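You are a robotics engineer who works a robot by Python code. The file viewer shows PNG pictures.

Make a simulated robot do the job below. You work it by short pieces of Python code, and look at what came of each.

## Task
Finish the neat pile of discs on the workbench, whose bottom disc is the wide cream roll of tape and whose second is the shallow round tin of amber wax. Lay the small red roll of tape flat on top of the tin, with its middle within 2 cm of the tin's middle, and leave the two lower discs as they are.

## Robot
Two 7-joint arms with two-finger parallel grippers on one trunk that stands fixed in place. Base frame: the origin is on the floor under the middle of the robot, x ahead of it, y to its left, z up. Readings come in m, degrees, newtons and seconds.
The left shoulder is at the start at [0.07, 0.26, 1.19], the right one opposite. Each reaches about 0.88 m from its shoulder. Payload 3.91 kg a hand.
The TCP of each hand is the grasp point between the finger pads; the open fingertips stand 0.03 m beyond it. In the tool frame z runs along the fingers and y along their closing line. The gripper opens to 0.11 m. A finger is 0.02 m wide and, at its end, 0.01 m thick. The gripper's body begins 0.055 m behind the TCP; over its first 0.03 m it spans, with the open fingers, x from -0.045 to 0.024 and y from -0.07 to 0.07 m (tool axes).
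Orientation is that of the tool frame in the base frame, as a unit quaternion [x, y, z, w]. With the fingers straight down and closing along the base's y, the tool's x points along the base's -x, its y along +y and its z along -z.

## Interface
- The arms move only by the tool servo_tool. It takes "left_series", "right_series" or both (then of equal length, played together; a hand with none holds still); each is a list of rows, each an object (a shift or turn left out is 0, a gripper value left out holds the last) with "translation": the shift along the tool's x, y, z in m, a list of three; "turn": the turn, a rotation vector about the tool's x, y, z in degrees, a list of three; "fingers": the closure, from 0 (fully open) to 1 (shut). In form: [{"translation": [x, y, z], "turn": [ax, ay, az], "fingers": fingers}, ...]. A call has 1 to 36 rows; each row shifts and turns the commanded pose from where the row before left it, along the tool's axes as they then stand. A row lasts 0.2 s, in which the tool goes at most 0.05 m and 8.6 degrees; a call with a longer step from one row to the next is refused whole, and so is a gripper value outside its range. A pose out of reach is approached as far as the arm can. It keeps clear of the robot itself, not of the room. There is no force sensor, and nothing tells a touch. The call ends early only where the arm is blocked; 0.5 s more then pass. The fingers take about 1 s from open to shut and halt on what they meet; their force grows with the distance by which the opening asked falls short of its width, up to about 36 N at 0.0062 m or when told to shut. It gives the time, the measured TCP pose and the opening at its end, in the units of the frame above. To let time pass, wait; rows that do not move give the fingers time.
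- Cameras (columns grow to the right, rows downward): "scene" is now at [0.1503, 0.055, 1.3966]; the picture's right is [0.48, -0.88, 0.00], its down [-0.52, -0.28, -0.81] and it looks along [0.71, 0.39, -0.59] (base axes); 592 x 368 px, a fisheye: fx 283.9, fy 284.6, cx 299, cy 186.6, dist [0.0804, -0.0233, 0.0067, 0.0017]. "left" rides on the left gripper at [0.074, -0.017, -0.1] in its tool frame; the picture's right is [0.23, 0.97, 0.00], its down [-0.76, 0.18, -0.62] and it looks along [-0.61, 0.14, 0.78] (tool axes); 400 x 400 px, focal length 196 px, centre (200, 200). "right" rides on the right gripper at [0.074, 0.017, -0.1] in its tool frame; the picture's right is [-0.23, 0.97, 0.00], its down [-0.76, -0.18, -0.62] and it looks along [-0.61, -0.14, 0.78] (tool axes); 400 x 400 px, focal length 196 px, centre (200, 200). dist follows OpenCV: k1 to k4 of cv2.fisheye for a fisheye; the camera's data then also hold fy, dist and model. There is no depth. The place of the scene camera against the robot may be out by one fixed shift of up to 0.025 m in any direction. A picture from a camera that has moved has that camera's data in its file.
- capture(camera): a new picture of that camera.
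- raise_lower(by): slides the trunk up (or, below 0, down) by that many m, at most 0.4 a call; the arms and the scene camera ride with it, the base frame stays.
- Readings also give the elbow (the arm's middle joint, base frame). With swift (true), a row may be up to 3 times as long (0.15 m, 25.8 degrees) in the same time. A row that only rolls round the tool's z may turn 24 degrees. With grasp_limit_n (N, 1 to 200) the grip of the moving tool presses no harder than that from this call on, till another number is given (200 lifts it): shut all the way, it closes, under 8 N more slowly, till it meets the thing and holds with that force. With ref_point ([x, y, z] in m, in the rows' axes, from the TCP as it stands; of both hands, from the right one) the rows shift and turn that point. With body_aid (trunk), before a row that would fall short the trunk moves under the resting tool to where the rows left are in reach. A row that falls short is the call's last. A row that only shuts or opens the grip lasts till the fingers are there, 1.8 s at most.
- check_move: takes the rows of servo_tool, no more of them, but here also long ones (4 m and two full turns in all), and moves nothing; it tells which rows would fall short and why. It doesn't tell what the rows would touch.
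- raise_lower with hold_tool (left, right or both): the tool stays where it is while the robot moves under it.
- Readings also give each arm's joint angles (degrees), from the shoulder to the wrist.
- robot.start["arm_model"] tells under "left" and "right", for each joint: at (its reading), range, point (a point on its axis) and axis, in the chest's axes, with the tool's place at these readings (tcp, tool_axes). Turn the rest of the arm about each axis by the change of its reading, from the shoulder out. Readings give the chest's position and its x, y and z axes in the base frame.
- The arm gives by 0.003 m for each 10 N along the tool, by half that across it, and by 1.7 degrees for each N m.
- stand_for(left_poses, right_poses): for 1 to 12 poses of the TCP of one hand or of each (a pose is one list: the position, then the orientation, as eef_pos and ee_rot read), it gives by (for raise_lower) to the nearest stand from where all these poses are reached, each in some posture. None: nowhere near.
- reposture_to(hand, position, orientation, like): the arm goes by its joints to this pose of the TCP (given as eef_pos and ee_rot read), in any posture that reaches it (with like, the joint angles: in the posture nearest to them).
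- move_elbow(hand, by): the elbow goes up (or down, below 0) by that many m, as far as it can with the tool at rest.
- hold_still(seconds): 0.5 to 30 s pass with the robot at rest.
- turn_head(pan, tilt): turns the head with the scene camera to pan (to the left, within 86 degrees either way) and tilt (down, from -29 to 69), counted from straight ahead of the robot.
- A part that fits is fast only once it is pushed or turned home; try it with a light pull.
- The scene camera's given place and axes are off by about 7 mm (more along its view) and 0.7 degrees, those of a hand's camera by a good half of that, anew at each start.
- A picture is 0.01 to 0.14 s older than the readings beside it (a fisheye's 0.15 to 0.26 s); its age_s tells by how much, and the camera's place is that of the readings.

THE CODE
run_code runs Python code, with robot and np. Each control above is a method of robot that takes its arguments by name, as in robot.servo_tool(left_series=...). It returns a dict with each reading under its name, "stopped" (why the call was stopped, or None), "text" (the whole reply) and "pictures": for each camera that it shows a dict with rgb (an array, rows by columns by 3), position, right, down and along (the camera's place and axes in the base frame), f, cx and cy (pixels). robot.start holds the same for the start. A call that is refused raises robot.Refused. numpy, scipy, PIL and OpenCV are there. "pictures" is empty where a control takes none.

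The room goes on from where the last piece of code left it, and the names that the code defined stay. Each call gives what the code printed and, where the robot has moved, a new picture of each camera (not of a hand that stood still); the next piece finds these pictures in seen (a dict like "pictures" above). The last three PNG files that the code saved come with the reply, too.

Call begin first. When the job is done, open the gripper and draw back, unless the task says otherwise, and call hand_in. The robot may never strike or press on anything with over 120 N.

Request:
begin()

```text
The code runs in /workdir/runs/start0.
time_s: 0.0
left_eef_pos: [0.3706, 0.4791, 1.1203]
left_ee_rot: [-0.001, 1.0, 0.0, 0.0]
left_width: 0.11
left_joint angles: [-9.1, 127.0, 15.9, 120.7, -72.7, 32.9, 134.1]
left_elbow: [0.1368, 0.5551, 1.415]
right_eef_pos: [0.4549, 0.0449, 1.0768]
right_ee_rot: [-0.001, 1.0, 0.0, 0.0]
right_width: 0.1099
right_joint angles: [124.1, -6.5, -106.3, 93.3, -67.3, 32.6, -168.5]
right_elbow: [0.3857, -0.1883, 1.3913]
trunk travel left (down, up): [-0.7, 0.24]
chest position: [-0.0007, 0.0002, 1.1902]
chest axes: [[1.0, 0.0004, -0.0001], [-0.0004, 1.0, -0.0002], [0.0001, 0.0002, 1.0]]
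head pan, tilt: [28.6, 36.3]
at 0 s; pictures: scene, right, left
```

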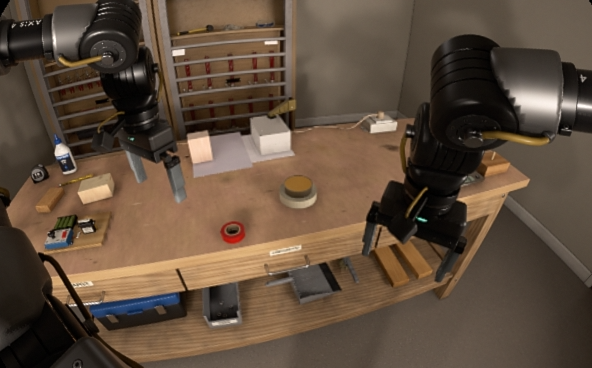

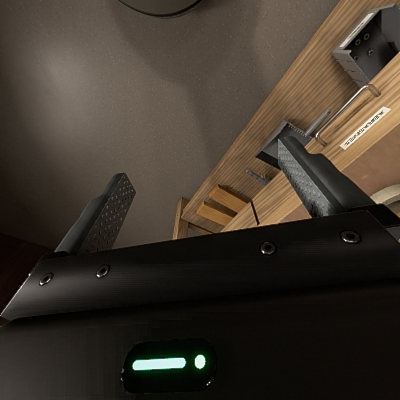

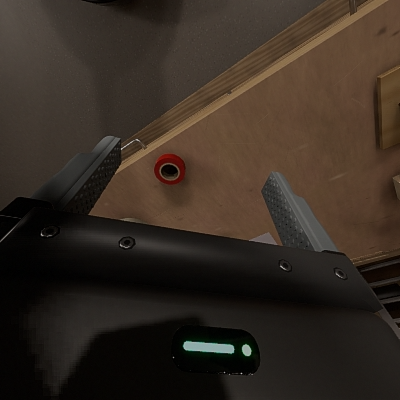

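```python
from PIL import Image
import cv2
S=robot.start
print(S.keys())
for k,p in S['pictures'].items():
    print(k,{a:(b if a!='rgb' else b.shape) for a,b in p.items()})
print(S['arm_model'])
def save(rgb,name,box=None,s=3):
    im=Image.fromarray(rgb)
    if box: im=im.crop(box)
    im=im.resize((int(im.width*s),int(im.height*s)),Image.BICUBIC); im.save(name)
save(S['pictures']['scene']['rgb'],'a.png',s=2.5)
save(S['pictures']['scene']['rgb'],'b.png',(200,150,340,260),8)
save(S['pictures']['left']['rgb'],'c.png',s=2.5)
```

```text
dict_keys(['stopped', 'text', 'time_s', 'left_eef_pos', 'left_ee_rot', 'left_width', 'left_joint angles', 'left_elbow', 'right_eef_pos', 'right_ee_rot', 'right_width', 'right_joint angles', 'right_elbow', 'trunk travel left (down, up)', 'chest position', 'chest axes', 'head pan, tilt', 'pictures', 'arm_model'])
scene {'position': array([0.1503, 0.055 , 1.3966]), 'right': array([ 4.790e-01, -8.778e-01,  2.000e-04]), 'down': array([-0.5196, -0.2837, -0.8059]), 'along': array([ 0.7075,  0.3859, -0.592 ]), 'f': 283.9, 'cx': 299.0, 'cy': 186.6, 'fy': 284.6, 'dist': array([ 0.0804, -0.0233,  0.0067,  0.0017]), 'model': 'fisheye', 'age_s': 0.212, 'rgb': (368, 592, 3)}
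right {'position': array([0.3803, 0.0623, 1.1779]), 'right': array([ 0.2271,  0.9739, -0.0013]), 'down': array([ 0.7615, -0.1767,  0.6235]), 'along': array([ 0.6071, -0.1426, -0.7818]), 'f': 196.4, 'cx': 200.0, 'cy': 200.0, 'age_s': 0.096, 'rgb': (400, 400, 3)}
left {'position': array([0.295 , 0.4627, 1.2209]), 'right': array([-0.2283,  0.9736, -0.0018]), 'down': array([0.762 , 0.1798, 0.6221]), 'along': array([ 0.6059,  0.1407, -0.7829]), 'f': 196.4, 'cx': 200.0, 'cy': 200.0, 'age_s': 0.08, 'rgb': (400, 400, 3)}
{'left': {'at': [-9.13, 127.0, 15.85, 120.68, -72.73, 32.89, 134.14], 'range': [[-66.0, 170.0], [-23.0, 147.0], [-147.0, 147.0], [2.0, 144.0], [-84.0, 84.0], [-115.0, 115.0], [-172.0, 172.0]], 'point': [[0.0698, 0.1875, 0.0001], [0.0698, 0.2599, 0.0001], [0.0807, 0.3505, 0.0676], [0.1365, 0.5569, 0.227], [0.3398, 0.4483, 0.186], [0.3691, 0.4785, 0.1209], [0.3691, 0.4785, 0.0659]], 'axis': [[0.0, -1.0, -0.0002], [0.9874, 0.0, -0.1585], [-0.0954, -0.7985, -0.5943], [0.1479, 0.5791, -0.8018], [-0.5843, -0.6029, -0.5432], [-0.7181, 0.6959, -0.0001], [-0.0003, -0.0002, 1.0]], 'slides': [False, False, False, False, False, False, False], 'tcp': [0.3691, 0.4785, -0.0691], 'tool_axes': [[-1.0, -0.0007, -0.0003], [-0.0007, 1.0, 0.0002], [0.0003, 0.0002, -1.0]]}, 'right': {'at': [124.06, -6.49, -106.34, 93.34, -67.28, 32.58, -168.52], 'range': [[-66.0, 170.0], [-23.0, 147.0], [-147.0, 147.0], [2.0, 144.0], [-84.0, 84.0], [-115.0, 115.0], [-172.0, 172.0]], 'point': [[0.0698, -0.1881, 0.0], [0.0698, -0.2604, 0.0], [0.1633, -0.2476, 0.0632], [0.3834, -0.1882, 0.2015], [0.4136, 0.0364, 0.1427], [0.4545, 0.0448, 0.0773], [0.4545, 0.0448, 0.0223]], 'axis': [[0.0, -1.0, -0.0002], [0.5601, 0.0002, -0.8284], [0.8231, 0.1129, 0.5566], [-0.5639, 0.2794, 0.7772], [0.8256, 0.1683, 0.5385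], [-0.1996, 0.9799, -0.0001], [0.0001, -0.0001, -1.0]], 'slides': [False, False, False, False, False, False, False], 'tcp': [0.4545, 0.0448, -0.1127], 'tool_axes': [[-1.0, -0.0005, -0.0001], [-0.0005, 1.0, -0.0001], [0.0001, -0.0001, -1.0]]}}
at 0 s; pictures: a.png, b.png, c.png
```

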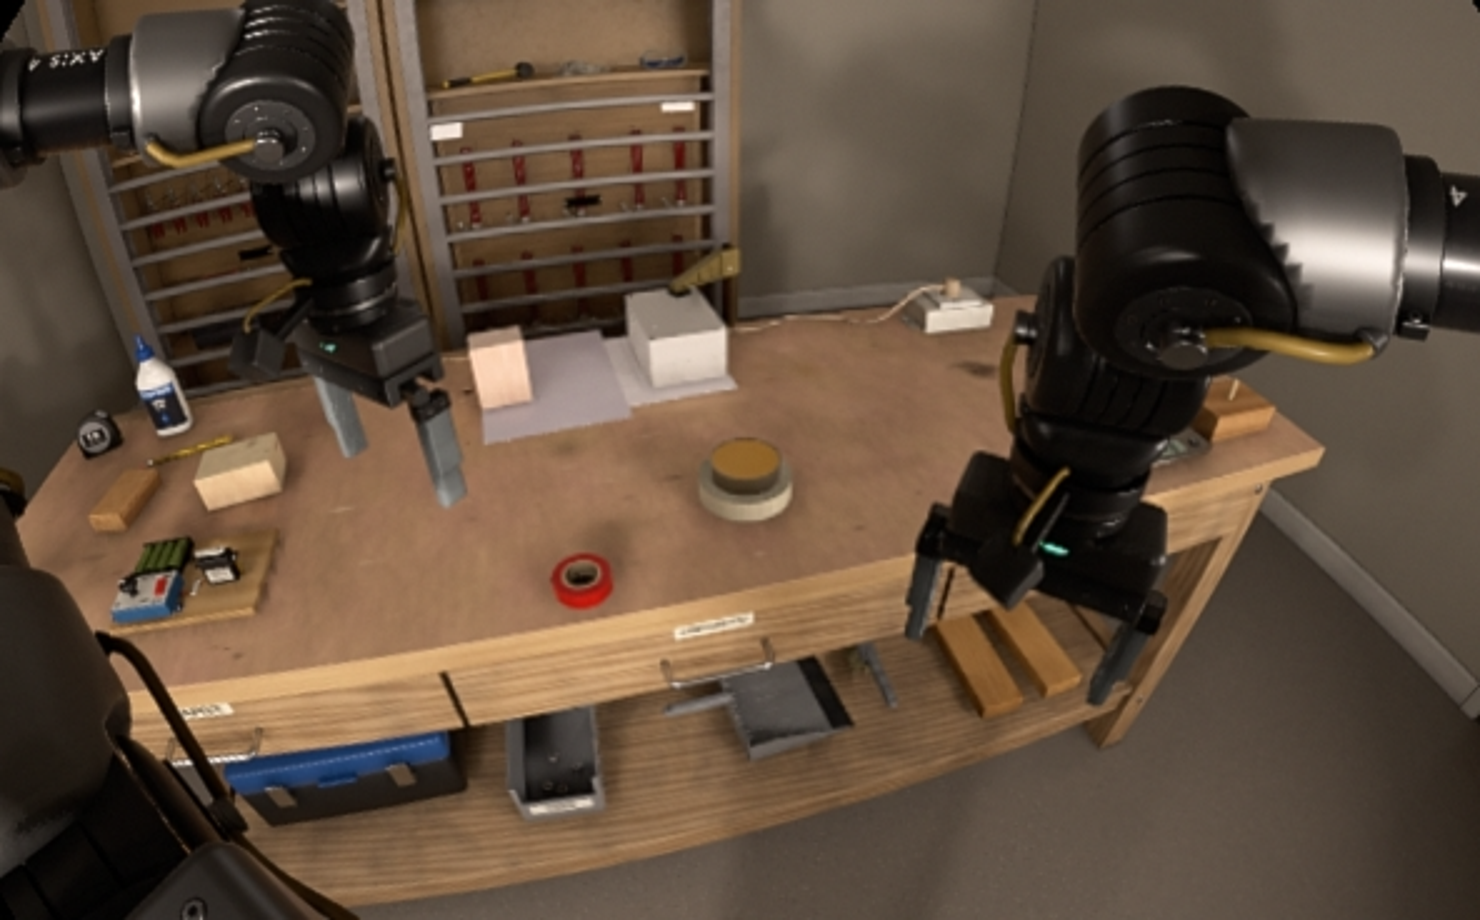

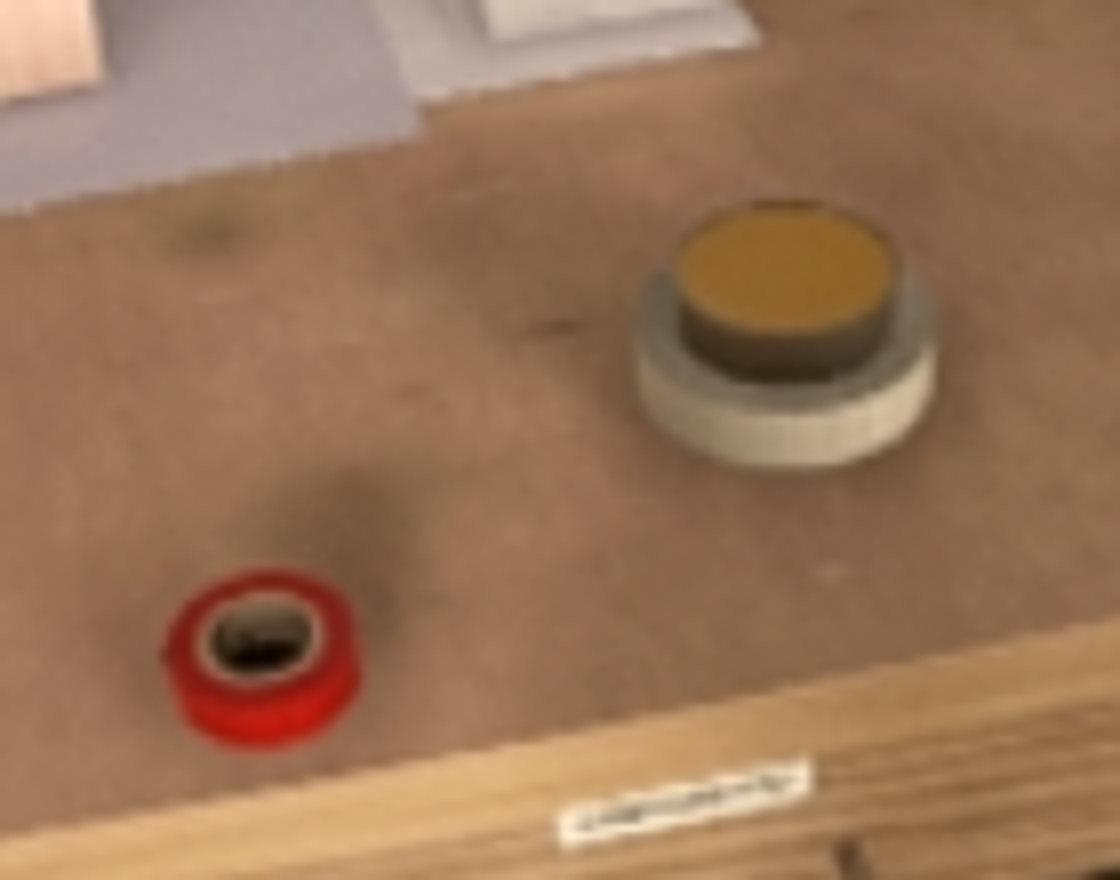

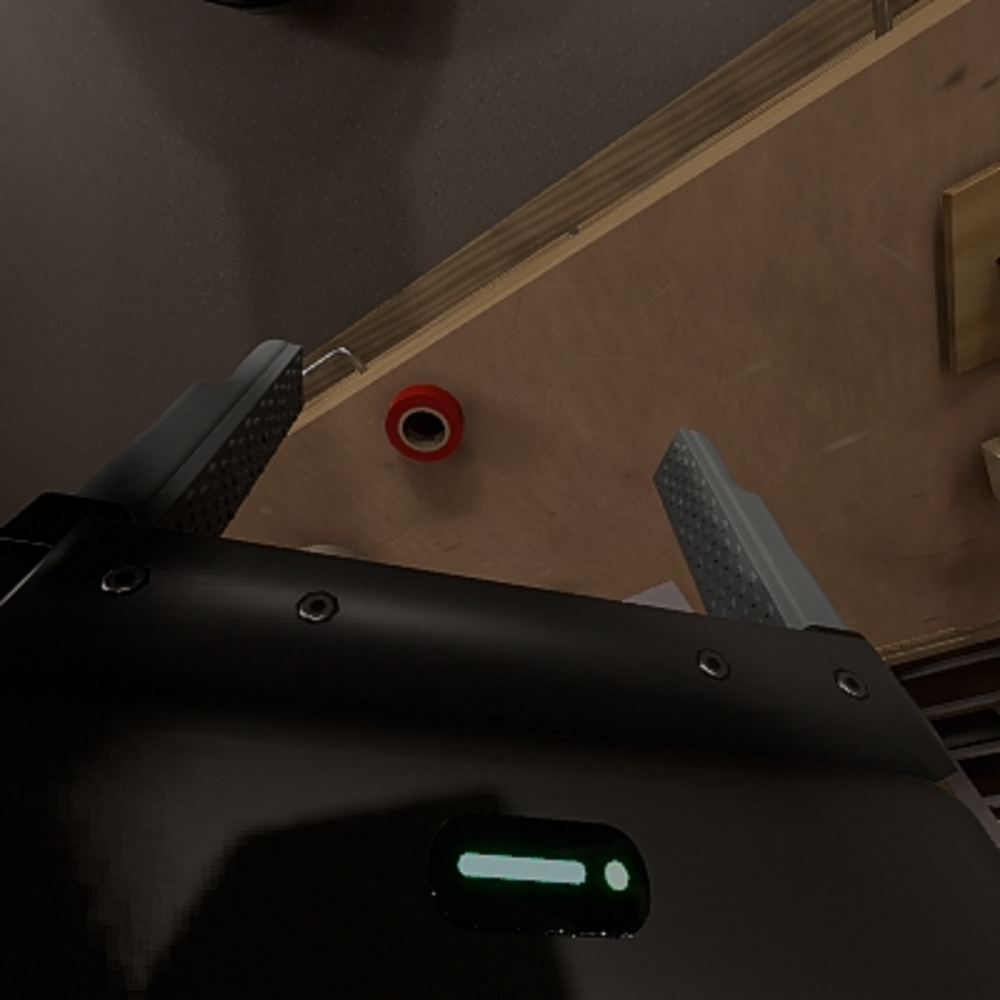

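```python
from scipy.spatial.transform import Rotation as R
def ray(p,u,v):
    if p.get('model')=='fisheye':
        K=np.array([[p['f'],0,p['cx']],[0,p['fy'],p['cy']],[0,0,1.]])
        x,y=cv2.fisheye.undistortPoints(np.array([[[u,v]]],float),K,np.array(p['dist'],float))[0,0]
    else:
        x,y=(u-p['cx'])/p['f'],(v-p['cy'])/p['f']
    d=x*np.array(p['right'])+y*np.array(p['down'])+np.array(p['along'])
    return np.array(p['position']),d/np.linalg.norm(d)
def proj(p,P):
    P=np.atleast_2d(P)-np.array(p['position'])
    c=np.stack([P@p['right'],P@p['down'],P@p['along']],1)
    if p.get('model')=='fisheye':
        K=np.array([[p['f'],0,p['cx']],[0,p['fy'],p['cy']],[0,0,1.]])
        return cv2.fisheye.distortPoints((c[:,:2]/c[:,2:])[None],K,np.array(p['dist'],float))[0]
    return c[:,:2]/c[:,2:]*p['f']+[p['cx'],p['cy']]
def tri(rays):
    A=np.zeros((3,3));b=np.zeros(3)
    for o,d in rays:
        M=np.eye(3)-np.outer(d,d);A+=M;b+=M@o
    X=np.linalg.solve(A,b)
    return X,[np.linalg.norm(np.cross(X-o,d)) for o,d in rays]
def onz(p,u,v,z):
    o,d=ray(p,u,v);return o+d*(z-o[2])/d[2]
P0=S['pictures']
X,e=tri([ray(P0['scene'],232.3,229),ray(P0['left'],169.3,170.8)]);print(X,e)
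z=X[2]
print('red dia',np.linalg.norm(onz(P0['scene'],220.5,231,z)-onz(P0['scene'],244.5,229,z)))
for dz in (0.01,0.02,0.03):
    print(onz(P0['scene'],297.8,183,z+dz), np.linalg.norm(onz(P0['scene'],284,183,z+dz)-onz(P0['scene'],311.7,183,z+dz)))
for uv in [(60,275),(200,254),(370,222),(528,180)]:
    print(onz(P0['scene'],*uv,z-0.02))
```

```text
[0.50619026 0.44693084 0.88728198] [np.float64(0.008440364428379891), np.float64(0.008440364428379846)]
red dia 0.06205298779255537
[0.76139424 0.39245163 0.89728198] 0.08379077975951567
[0.74915566 0.38569338 0.90728198] 0.08211267530490747
[0.73691708 0.37893513 0.91728198] 0.08043457085029938
[0.14094429 0.76229928 0.86728198]
[0.41990848 0.48020407 0.86728198]
[0.7326502  0.15099723 0.86728198]
[ 1.25784828 -0.37757101  0.86728198]
at 0 s; pictures: none, as the robot has not moved
```

```python
def ori(yaw,tilt):
    # yaw: heading of lean; tilt: fingers lean outward along heading
    R0=R.from_matrix(np.array([[-1,0,0],[0,1,0],[0,0,-1.]]))
    return R.from_euler('z',yaw,degrees=True)*R.from_euler('y',-tilt,degrees=True)*R0
print(ori(10,30).as_matrix().round(2))
for t in (0,10,15,20,25,30,35):
    q=list(ori(10,t).as_quat())
    r=robot.stand_for(left_poses=[[0.75,0.385,0.93]+q,[0.75,0.385,0.98]+q,[0.506,0.447,0.89]+q,[0.506,0.447,0.98]+q])
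    print(t,r['text'] if isinstance(r,dict) else r)
```

```text
[[-0.85 -0.17  0.49]
 [-0.15  0.98  0.09]
 [-0.5   0.   -0.87]]
0 by: None
10 by: None
15 by: 0.0
20 by: 0.0
25 by: 0.0
30 by: 0.0
35 by: 0.0
at 0 s; pictures: scene
```

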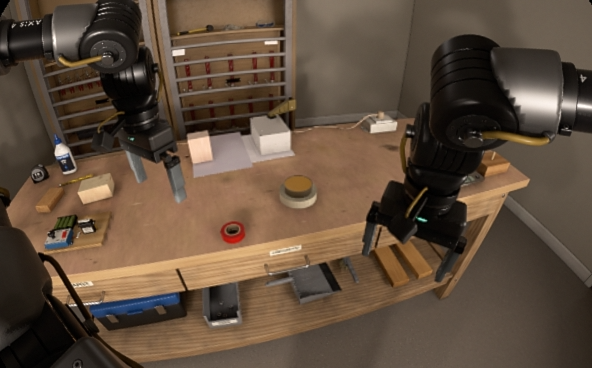

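```python
st=dict(S)
def cur(): return np.array(st['left_eef_pos']),R.from_quat(st['left_ee_rot'])
def rows_to(p1,R1,p0=None,R0=None,step=0.03,ang=5,fingers=None):
    if p0 is None: p0,R0=cur()
    p1=np.array(p1,float)
    rv=(R0.inv()*R1).as_rotvec()
    n=int(max(1,np.ceil(np.linalg.norm(p1-p0)/step),np.ceil(np.degrees(np.linalg.norm(rv))/ang)))
    rows=[];Rc=R0
    for i in range(n):
        r={'translation':[float(a) for a in Rc.inv().apply((p1-p0)/n)],'turn':[float(a) for a in np.degrees(rv/n)]}
        if fingers is not None:r['fingers']=fingers
        rows.append(r);Rc=Rc*R.from_rotvec(rv/n)
    return rows
def show(r):
    print('stopped',r['stopped'],'pos',r['left_eef_pos'],'rot',r['left_ee_rot'],'w',r['left_width'],'j',r['left_joint angles'],'elbow',r['left_elbow'],'chest',r['chest position'])
def go(p,Rt,**k):
    global st
    extra={a:k.pop(a) for a in ('grasp_limit_n',) if a in k}
    rows=rows_to(p,Rt,**k)
    r=robot.servo_tool(left_series=rows,**extra); st=r; show(r); return r
def cap(c):
    return robot.capture(camera=c)['pictures'][c]
print(robot.check_move(left_series=rows_to([0.50,0.44,1.04],ori(0,10)))['text'])
r=go([0.50,0.44,1.04],ori(0,10))
V1=cap('left');save(V1['rgb'],'a.png',s=2.5)
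```

```text
every row is in reach
stopped None pos [0.4978, 0.4374, 1.0377] rot [-0.002, 0.996, 0.0, 0.087] w 0.11 j [-35.8, 132.9, 24.5, 111.2, -52.7, 16.4, 142.9] elbow [0.2502, 0.526, 1.3914] chest [0.0004, 0.0011, 1.1912]
at 2 s; pictures: scene, left, a.png
```

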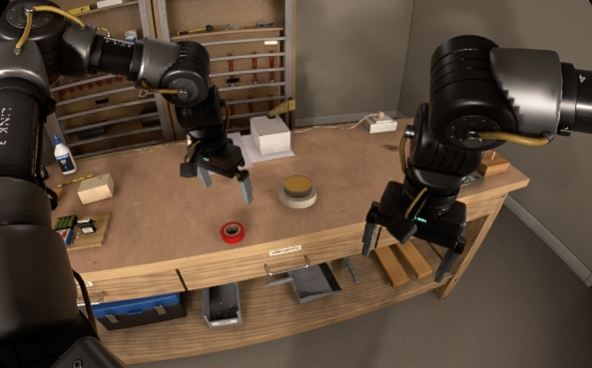

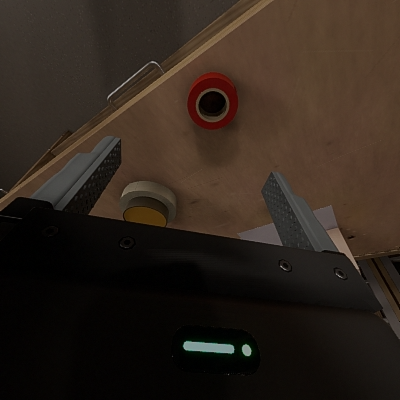

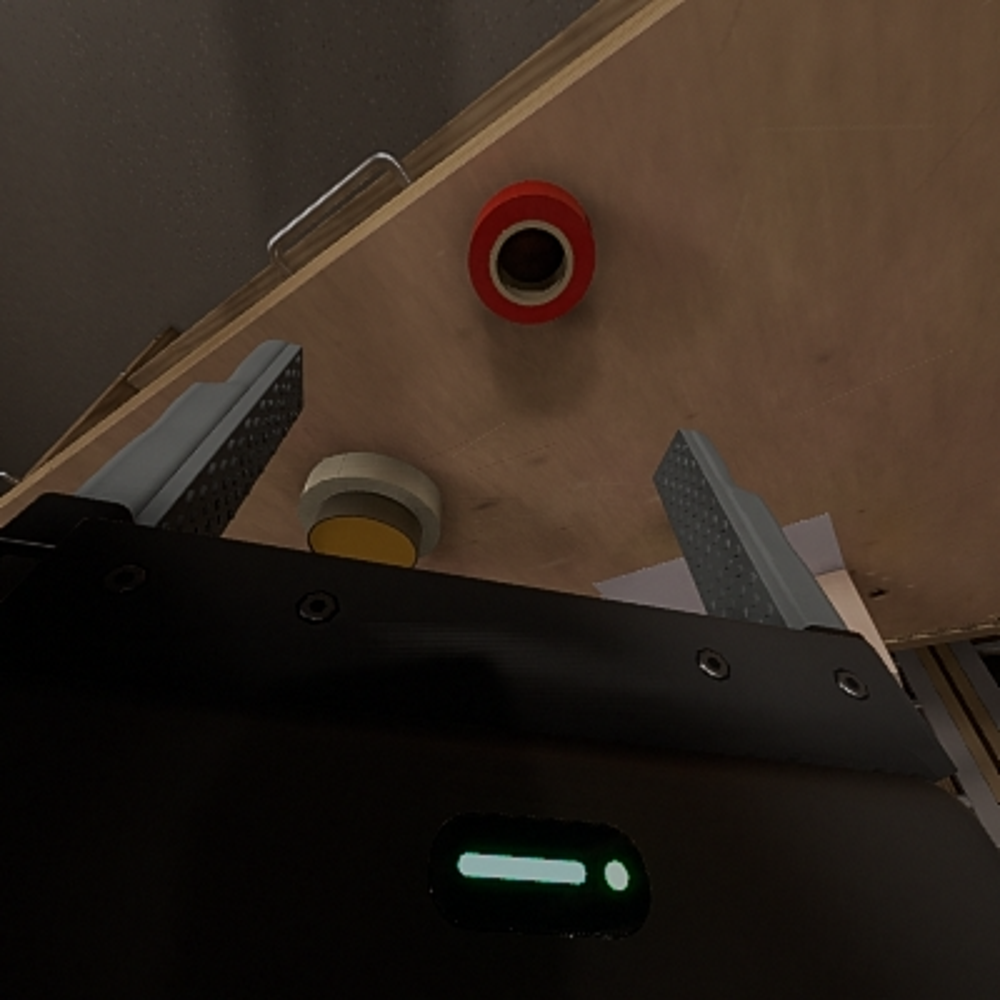

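```python
RT=ori(5,25)
for p in ([0.56,0.42,1.04],[0.70,0.39,1.03]):
    print(robot.check_move(left_series=rows_to(p,RT))['text'])
r=go([0.56,0.42,1.04],RT); robot.hold_still(seconds=0.5)
V2=cap('left');save(V2['rgb'],'a.png',s=2.5)
r=go([0.70,0.39,1.03],RT); robot.hold_still(seconds=0.5)
V3=cap('left');save(V3['rgb'],'b.png',s=2.5)
```

```text
every row is in reach
every row is in reach
stopped None pos [0.5615, 0.4203, 1.0426] rot [-0.042, 0.975, 0.01, 0.216] w 0.11 j [-40.1, 133.8, 28.2, 110.6, -46.0, 1.3, 150.3] elbow [0.267, 0.5241, 1.3804] chest [0.0003, -0.0004, 1.1898]
stopped None pos [0.6999, 0.392, 1.029] rot [-0.042, 0.975, 0.01, 0.216] w 0.11 j [-60.7, 147.1, 42.2, 76.3, -47.6, 12.0, 141.3] elbow [0.3669, 0.4491, 1.3303] chest [-0.001, -0.0004, 1.1908]
at 6 s; pictures: scene, left, a.png, b.png
```

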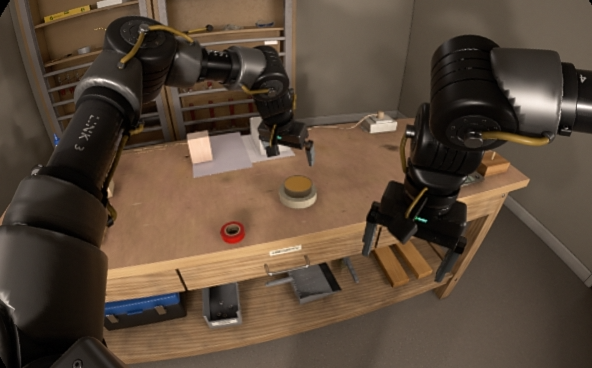

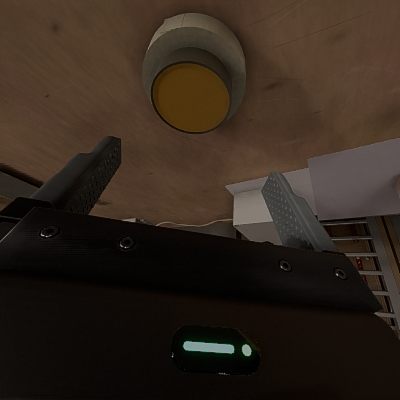

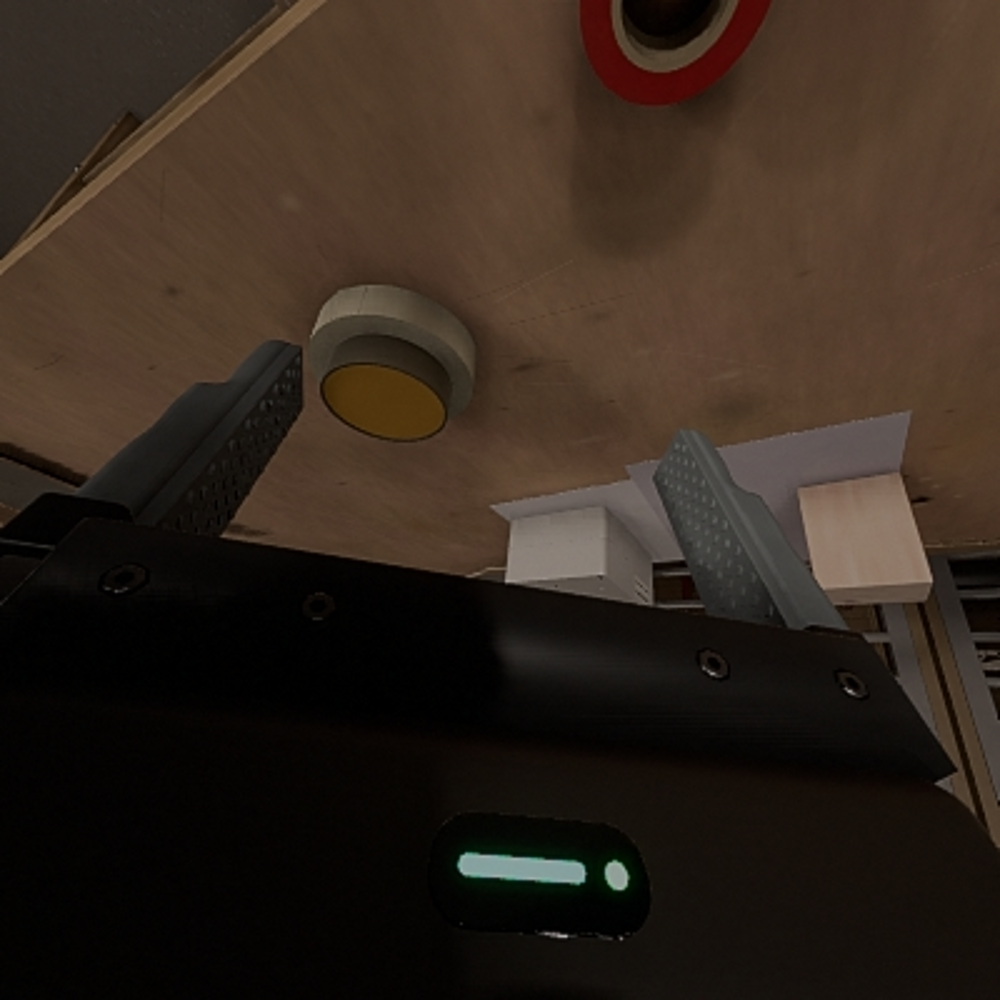

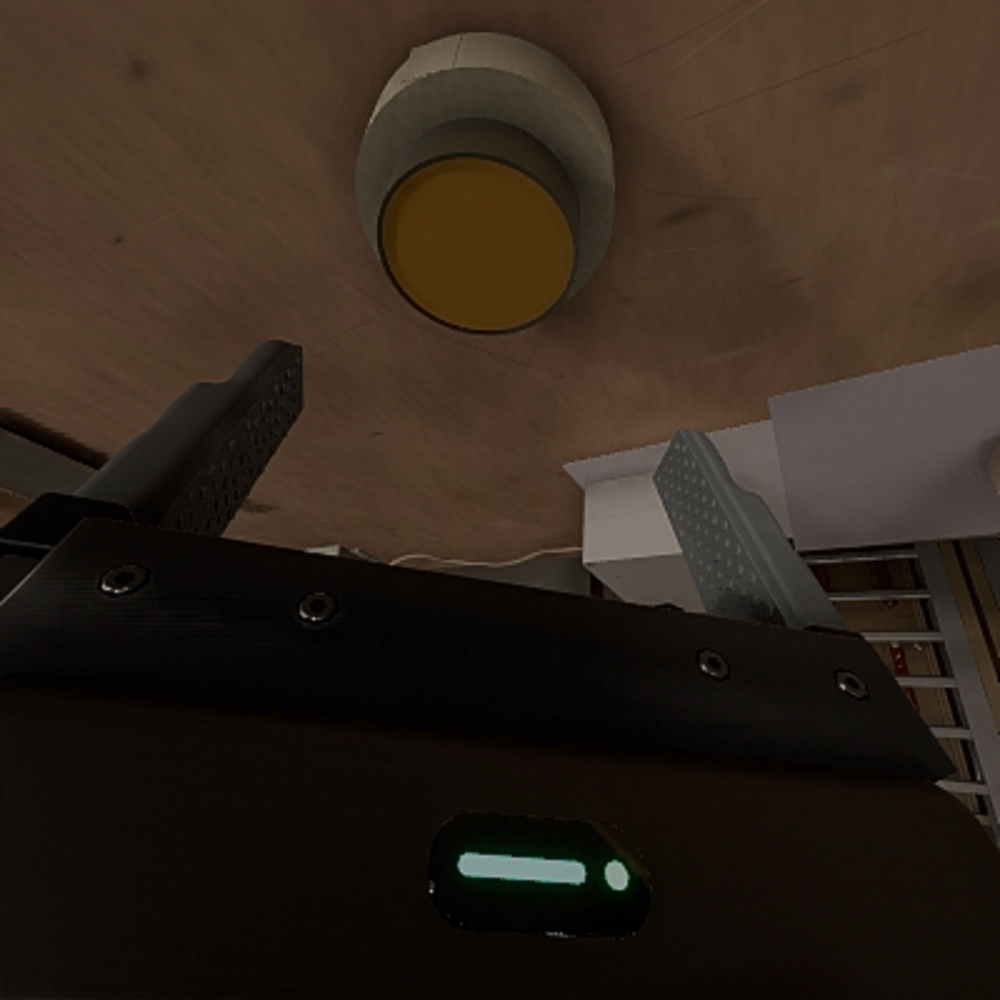

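```python
from scipy.optimize import least_squares
from scipy import ndimage as ndi
def contour(p,fn,seed,up=4):
    im=cv2.resize(p['rgb'],None,fx=up,fy=up,interpolation=cv2.INTER_CUBIC).astype(float)
    m=ndi.binary_fill_holes(ndi.binary_opening(fn(im),iterations=2))
    l,n=ndi.label(m);k=l[int(seed[1]*up),int(seed[0]*up)]
    c=max(cv2.findContours((l==k).astype(np.uint8),cv2.RETR_EXTERNAL,cv2.CHAIN_APPROX_NONE)[0],key=len)[:,0]
    return (c+0.5)/up   # continuous coords (pixel edge origin)
amber=lambda im:(im[...,2]<0.27*im[...,0])&(im[...,1]>0.4*im[...,0])&(im[...,0]>50)
red=lambda im:(im[...,1]<0.36*im[...,0])&(im[...,0]>45)
def plane(p,c,z):
    return np.array([onz(p,u,v,z) for u,v in c])
c2=contour(V2,amber,(154,160))[::6];c3=contour(V3,amber,(190,98))[::10]
def res(x,data):
    return np.concatenate([np.linalg.norm(plane(p,c,x[2])[:,:2]-x[:2],axis=1)-x[3] for p,c in data])
f=least_squares(res,[0.75,0.385,0.91,0.04],args=([(V2,c2),(V3,c3)],));print('tin',f.x,np.std(f.fun));TIN=f.x
def draw(p,circs,name,box=None,s=5):
    im=cv2.resize(np.clip(p['rgb']*1.5,0,255).astype(np.uint8),None,fx=s,fy=s,interpolation=cv2.INTER_CUBIC)
    for (x,y,z,r) in circs:
        a=np.linspace(0,2*np.pi,48,endpoint=False)
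        uv=proj(p,np.stack([x+r*np.cos(a),y+r*np.sin(a),z+0*a],1))*s
        for u,v in uv: cv2.circle(im,(int(u),int(v)),1,(0,255,255),-1)
    if box: im=im[box[1]*s:box[3]*s,box[0]*s:box[2]*s]
    Image.fromarray(im).save(name)
X,e=tri([ray(P0['left'],169.8,171.4),ray(V1,212.6,104.6)]);print('red',X,e)
print('r',np.linalg.norm(onz(V1,187.6,104,X[2])-onz(V1,238.4,104,X[2]))/2)
# table marks
print(tri([ray(V2,171/2.5,291/2.5),ray(V3,139/2.5,67/2.5)]))
print(tri([ray(V2,627/2.5,466/2.5),ray(V3,768/2.5,397/2.5)]))
print(tri([ray(V2,490/2.5,505/2.5),ray(V3,563/2.5,465/2.5)]))
print(tri([ray(V1,594/2.5,584/2.5),ray(V3,768/2.5,397/2.5)]))
print(tri([ray(V1,831/2.5,514/2.5),ray(V2,911/2.5,411/2.5)]))
save(np.clip(V1['rgb']*1.6,0,255).astype(np.uint8),'a.png',(170,60,260,150),10)
draw(V3,[TIN],'b.png',(120,0,270,150),7)
print(robot.check_move(left_series=rows_to([TIN[0],TIN[1],TIN[2]+0.03],RT))['text'])
```

```text
tin [0.73086726 0.37954537 0.90615106 0.03737452] 0.0013223229108677704
red [0.50560328 0.44925616 0.87476419] [np.float64(0.0006678588614268936), np.float64(0.0006678588614266395)]
r 0.03126828848855492
(array([0.73353397, 0.23307592, 0.85847324]), [np.float64(0.0006802705667103509), np.float64(0.0006802705667104345)])
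(array([0.80180107, 0.59953532, 0.85505493]), [np.float64(0.00022189666932334652), np.float64(0.0002218966693233047)])
(array([0.9382556 , 0.50583428, 0.85797563]), [np.float64(0.0011189014042479314), np.float64(0.0011189014042479544)])
(array([0.80065545, 0.59818797, 0.85620277]), [np.float64(7.93072807431307e-05), np.float64(7.930728074312983e-05)])
(array([0.65880217, 0.75890084, 0.8425994 ]), [np.float64(0.0002146459102124919), np.float64(0.00021464591021260596)])
left hand would fall short: row 2, 3, 4 (row 2: joint 1, 2 at its end (1 is at the shoulder); short by 0.013 m and 0.0 degrees; another posture of the arm reaches the last pose; with body_aid the robot looks for a place from which the rows are in reach)
at 6 s; pictures: scene, a.png, b.png
```

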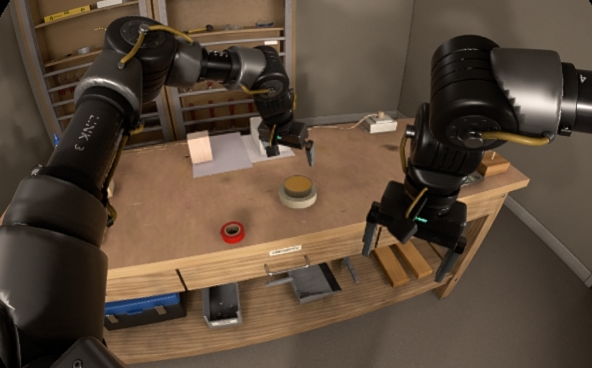

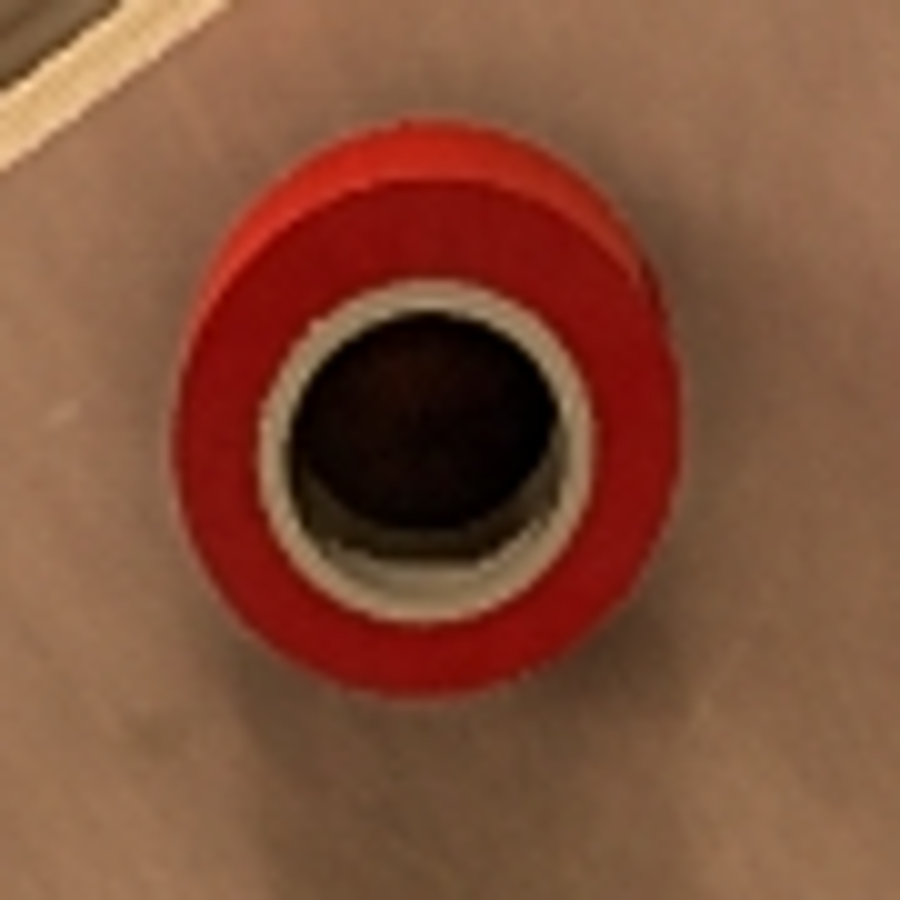

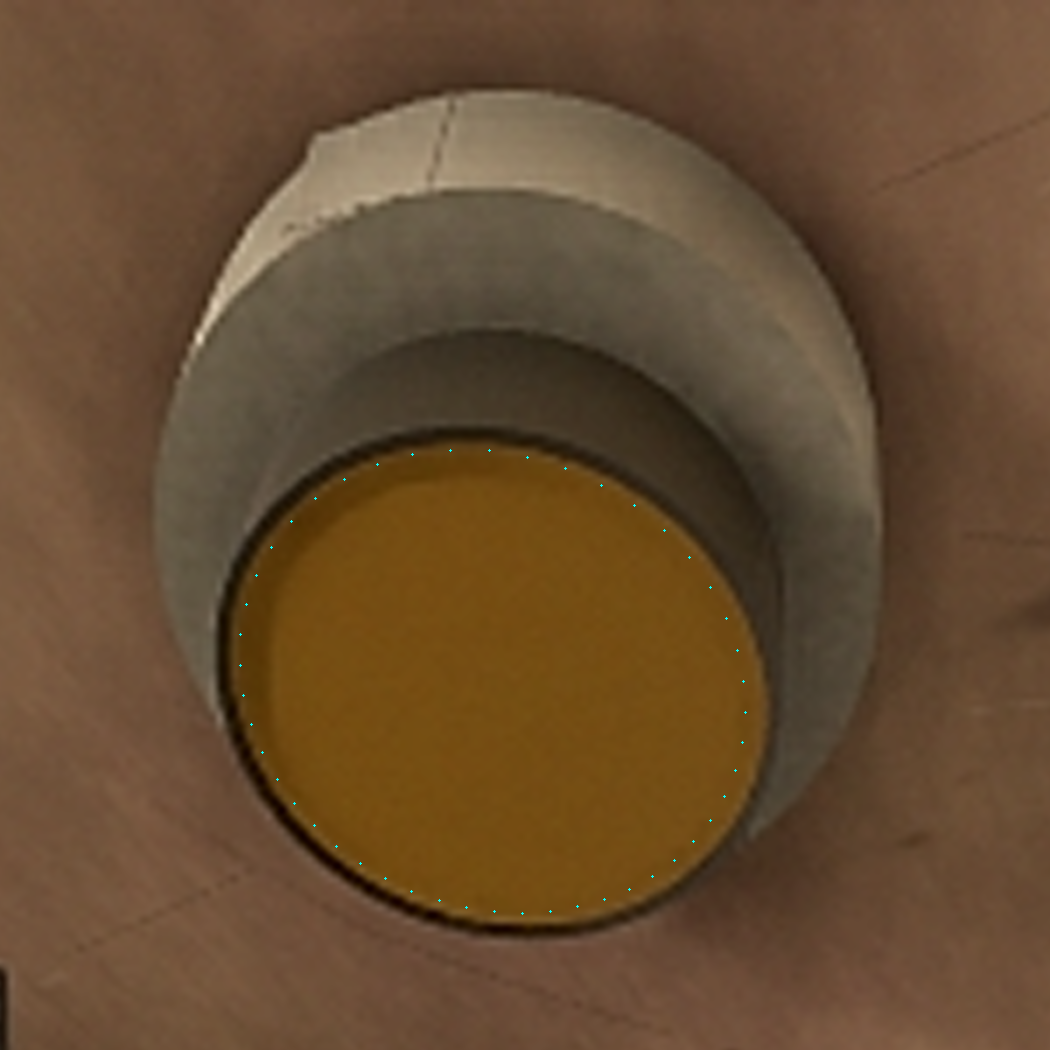

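```python
r=robot.move_elbow(hand='left',by=-0.10);st=r;show(r);print(r['text'])
print(robot.check_move(left_series=rows_to([TIN[0],TIN[1],TIN[2]+0.02],RT))['text'])
print(robot.check_move(left_series=rows_to([0.5,0.45,0.885],RT))['text'])
```

```text
stopped None pos [0.7009, 0.3919, 1.0278] rot [-0.042, 0.975, 0.009, 0.216] w 0.11 j [-66.9, 143.2, 57.7, 74.0, -58.6, 5.7, 134.1] elbow [0.3713, 0.4654, 1.3005] chest [0.0004, -0.0003, 1.1909]
time_s: 6.8
left_eef_pos: [0.7009, 0.3919, 1.0278]
left_ee_rot: [-0.042, 0.975, 0.009, 0.216]
left_width: 0.11
left_joint angles: [-66.9, 143.2, 57.7, 74.0, -58.6, 5.7, 134.1]
left_elbow: [0.3713, 0.4654, 1.3005]
left hand out of reach, approached as far as the arm can: row 1
right_eef_pos: [0.4551, 0.0444, 1.0765]
right_ee_rot: [-0.001, 1.0, 0.0, 0.0]
right_width: 0.1099
right_joint angles: [123.9, -6.5, -106.4, 93.4, -67.2, 32.4, -168.5]
right_elbow: [0.3849, -0.1876, 1.3914]
trunk travel left (down, up): [-0.7, 0.24]
chest position: [0.0004, -0.0003, 1.1909]
chest axes: [[1.0, 0.0, -0.0002], [0.0, 1.0, -0.0001], [0.0002, 0.0001, 1.0]]
head pan, tilt: [28.6, 36.3]
left hand would fall short: row 2, 3, 4 (row 2: joint 1, 2 at its end (1 is at the shoulder); short by 0.016 m and 0.0 degrees; another posture of the arm reaches the last pose; with body_aid the robot looks for a place from which the rows are in reach)
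every row is in reach
at 7 s; pictures: scene
```

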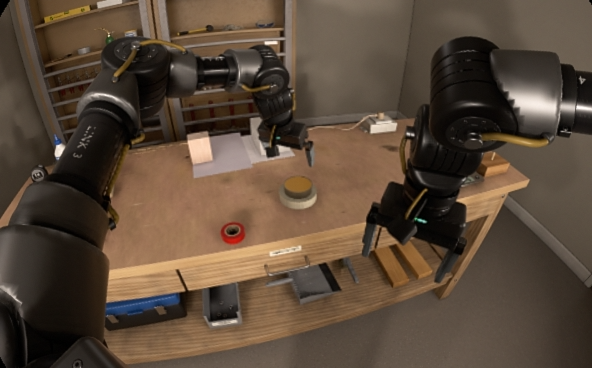

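```python
RT=ori(8,25)
print(robot.check_move(left_series=rows_to([0.50,0.44,1.13],RT))['text'])
go([0.50,0.44,1.13],RT)
r=robot.raise_lower(by=-0.14);st=r;show(r)
p0,R0=cur()
pts=[[0.505,0.449,0.885],[0.505,0.449,0.98],[0.735,0.38,0.98],[0.735,0.38,0.925]]
rows=[]
for p in pts:
    rows+=rows_to(p,RT,p0,R0,step=0.05);p0,R0=np.array(p),RT
print(robot.check_move(left_series=rows)['text'])
```

```text
every row is in reach
stopped None pos [0.4939, 0.4362, 1.1306] rot [-0.066, 0.973, 0.014, 0.219] w 0.11 j [-28.3, 122.7, 42.7, 118.8, -70.4, 7.4, 152.0] elbow [0.1938, 0.5662, 1.3744] chest [-0.0006, 0.0, 1.1897]
stopped None pos [0.4942, 0.4375, 0.9907] rot [-0.067, 0.974, 0.015, 0.218] w 0.11 j [-28.0, 123.0, 42.1, 118.7, -70.1, 7.7, 152.1] elbow [0.1949, 0.5662, 1.2367] chest [0.0007, -0.0004, 1.0505]
left hand would fall short: row 10 (row 10: joint 1, 2 at its end (1 is at the shoulder); short by 0.027 m and 0.0 degrees; another posture of the arm reaches the last pose; with body_aid the robot looks for a place from which the rows are in reach)
at 11 s; pictures: scene, right, left
```

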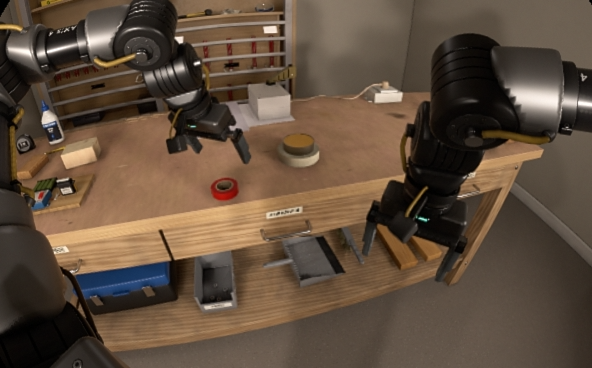

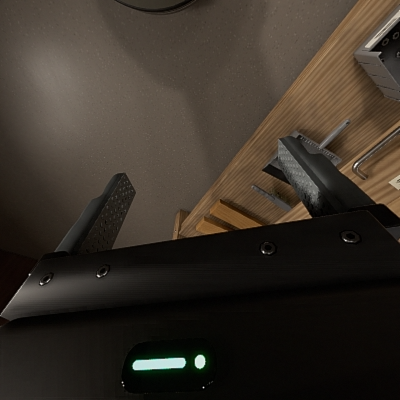

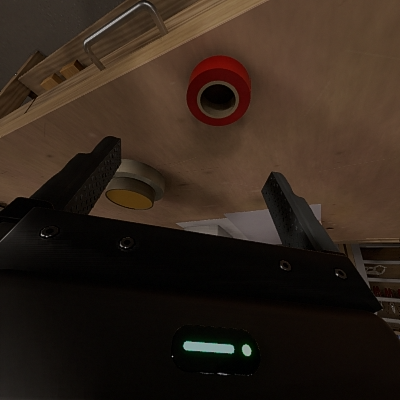

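```python
AM=S['arm_model']['left']
def fk(q):
    Rm=np.eye(3);t=np.zeros(3);pts=[]
    for i in range(7):
        a=np.array(AM['axis'][i]);p=np.array(AM['point'][i])
        pts.append(Rm@p+t)
        Ri=R.from_rotvec(a/np.linalg.norm(a)*np.radians(q[i]-AM['at'][i])).as_matrix()
        t=Rm@(p-Ri@p)+t;Rm=Rm@Ri
    return Rm@np.array(AM['tcp'])+t,Rm@np.array(AM['tool_axes']).T,pts
print(fk(st['left_joint angles'])[0]+st['chest position'])
lo,hi=np.array(AM['range']).T
def ik(p,Rt,q0,cz):
    def f(q):
        a,b,_=fk(q)
        return np.r_[(a+[0,0,cz]-p)*1000,np.degrees((Rt.inv()*R.from_matrix(b)).as_rotvec())*3,0.5*((q-(lo+hi)/2)/((hi-lo)/2))**4]
    s=least_squares(f,np.clip(q0,lo+1,hi-1),bounds=(lo,hi));return s.x,np.linalg.norm(s.fun[:6])
for cz in (1.19,1.10):
  for yaw in (8,25):
    for p in ([0.48,0.44,1.15],[0.505,0.449,0.885],[0.735,0.38,0.98],[0.735,0.38,0.925]):
        q,e=ik(np.array(p),ori(yaw,25),np.array([120,40,-110,110,-60,10,150.]),cz)
        print(cz,yaw,p,q.round(0),round(e,2),(fk(q)[2][3]+[0,0,cz]).round(2))
V4=seen['left']
```

```text
[0.49485797 0.43639063 0.99141194]
1.19 8 [0.48, 0.44, 1.15] [ 151.   60. -129.  119.  -78.   10.  151.] 0.0 [0.19 0.58 1.36]
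1.19 8 [0.505, 0.449, 0.885] [  87.   69. -100.  114.  -63.  -25.  139.] 0.0 [0.24 0.6  1.18]
1.19 8 [0.735, 0.38, 0.98] [  99.   33. -105.   59.  -65.   -3.  126.] 0.0 [0.4  0.44 1.24]
1.19 8 [0.735, 0.38, 0.925] [ 91.  33. -98.  57. -63.  -9. 122.] 0.0 [0.4  0.44 1.19]
1.19 25 [0.48, 0.44, 1.15] [ 152.   54. -134.  120.  -79.    8.  171.] 0.0 [0.2  0.55 1.39]
1.19 25 [0.505, 0.449, 0.885] [  94.   63. -109.  115.  -68.  -29.  164.] 0.0 [0.27 0.58 1.2 ]
1.19 25 [0.735, 0.38, 0.98] [  99.   28. -106.   56.  -70.   -6.  143.] 0.0 [0.41 0.41 1.24]
1.19 25 [0.735, 0.38, 0.925] [ 91.  29. -98.  53. -68. -14. 138.] 0.0 [0.42 0.42 1.19]
1.1 8 [0.48, 0.44, 1.15] [ 161.   52. -133.  109.  -80.   22.  145.] 0.0 [0.17 0.55 1.33]
1.1 8 [0.505, 0.449, 0.885] [ 113.   68. -115.  118.  -70.  -15.  146.] 0.0 [0.23 0.6  1.16]
1.1 8 [0.735, 0.38, 0.98] [ 111.   30. -114.   57.  -68.    8.  128.] 0.0 [0.39 0.42 1.21]
1.1 8 [0.735, 0.38, 0.925] [ 104.   32. -109.   59.  -66.    1.  127.] 0.0 [0.4  0.43 1.17]
1.1 25 [0.48, 0.44, 1.15] [ 162.   47. -137.  110.  -81.   20.  164.] 0.0 [0.18 0.52 1.35]
1.1 25 [0.505, 0.449, 0.885] [ 118.   61. -122.  119.  -73.  -17.  170.] 0.0 [0.26 0.58 1.18]
1.1 25 [0.735, 0.38, 0.98] [ 111.   25. -117.   54.  -72.    6.  144.] 0.0 [0.41 0.39 1.21]
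1.1 25 [0.735, 0.38, 0.925] [ 104.   27. -111.   56.  -70.   -2.  144.] 0.0 [0.41 0.41 1.18]
at 11 s; pictures: none, as the robot has not moved
```

```python
r=robot.raise_lower(by=0.10);st=r;show(r)
go([0.50,0.44,1.13],RT)
q,e=ik(np.array([0.52,0.44,1.13]),RT,np.array([140,50,-125,110,-70,10,150.]),st['chest position'][2]);print(q,e)
try:
    r=robot.reposture_to(hand='left',position=[0.52,0.44,1.13],orientation=[float(a) for a in RT.as_quat()],like=[float(a) for a in q]);st=r;show(r)
except robot.Refused as ex: print('refused',ex)
p0,R0=cur();rows=[]
for p in pts:
    rows+=rows_to(p,RT,p0,R0,step=0.05);p0,R0=np.array(p),RT
print(robot.check_move(left_series=rows)['text'])
```

```text
stopped None pos [0.4955, 0.4384, 1.0885] rot [-0.067, 0.974, 0.015, 0.217] w 0.11 j [-28.0, 123.1, 41.8, 118.6, -69.8, 7.6, 152.0] elbow [0.1936, 0.5649, 1.3353] chest [0.001, 0.0002, 1.1493]
stopped None pos [0.4988, 0.4386, 1.134] rot [-0.066, 0.973, 0.014, 0.219] w 0.11 j [-22.7, 126.9, 39.8, 114.3, -70.1, 14.1, 150.0] elbow [0.1861, 0.5527, 1.3669] chest [0.0008, 0.0, 1.1497]
[ 147.83993869   54.7744732  -128.8322773   108.99557571  -76.40735368
   11.68577068  146.5182865 ] 0.0017847608665405854
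stopped None pos [0.5203, 0.4399, 1.1302] rot [-0.067, 0.974, 0.016, 0.217] w 0.11 j [146.5, 55.2, -126.5, 108.9, -78.0, 11.1, 146.4] elbow [0.2164, 0.5529, 1.3307] chest [0.0005, -0.0003, 1.1492]
every row is in reach
at 20 s; pictures: scene, right, left
```

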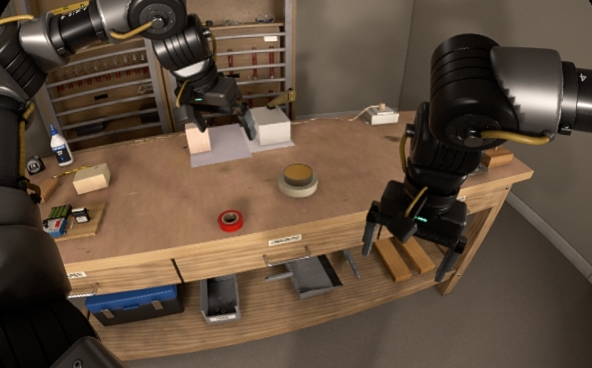

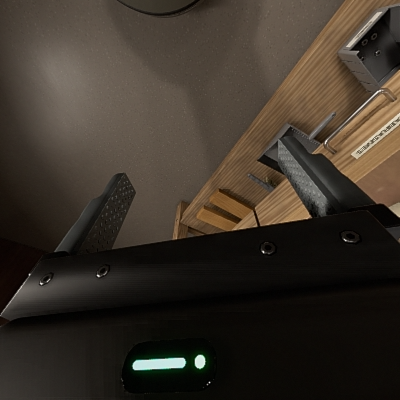

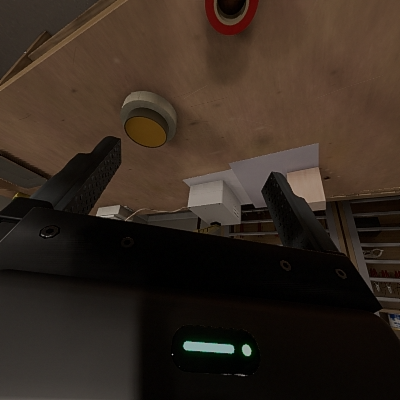

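```python
V5=seen['left']
RT=ori(8,22)
p0,R0=cur();rows=[]
for p in pts:
    rows+=rows_to(p,RT,p0,R0,step=0.05);p0,R0=np.array(p),RT
print(robot.check_move(left_series=rows)['text'])
go([0.48,0.445,0.985],RT);st=robot.hold_still(seconds=0.5);V6=cap('left')
go([0.49,0.447,0.94],RT);st=robot.hold_still(seconds=0.5);V7=cap('left');show(st)
save(np.clip(V6['rgb']*1.5,0,255).astype(np.uint8),'a.png',s=2.5)
save(np.clip(V7['rgb']*1.5,0,255).astype(np.uint8),'b.png',s=2.5)
```

```text
every row is in reach
stopped None pos [0.4787, 0.4445, 0.9835] rot [-0.069, 0.979, 0.013, 0.189] w 0.11 j [134.6, 64.7, -131.6, 122.8, -69.8, -4.6, 151.8] elbow [0.2101, 0.5917, 1.2623] chest [0.001, -0.0007, 1.1508]
stopped None pos [0.4903, 0.4491, 0.9418] rot [-0.069, 0.98, 0.013, 0.188] w 0.11 j [123.4, 65.9, -125.9, 119.7, -68.0, -9.8, 148.5] elbow [0.228, 0.5951, 1.2302] chest [0.0008, 0.0002, 1.1494]
stopped None pos [0.4902, 0.4492, 0.9417] rot [-0.069, 0.979, 0.012, 0.189] w 0.11 j [123.5, 65.9, -126.0, 119.7, -67.9, -9.8, 148.5] elbow [0.228, 0.5951, 1.2302] chest [0.001, 0.0003, 1.1494]
at 24 s; pictures: scene, left, a.png, b.png
```

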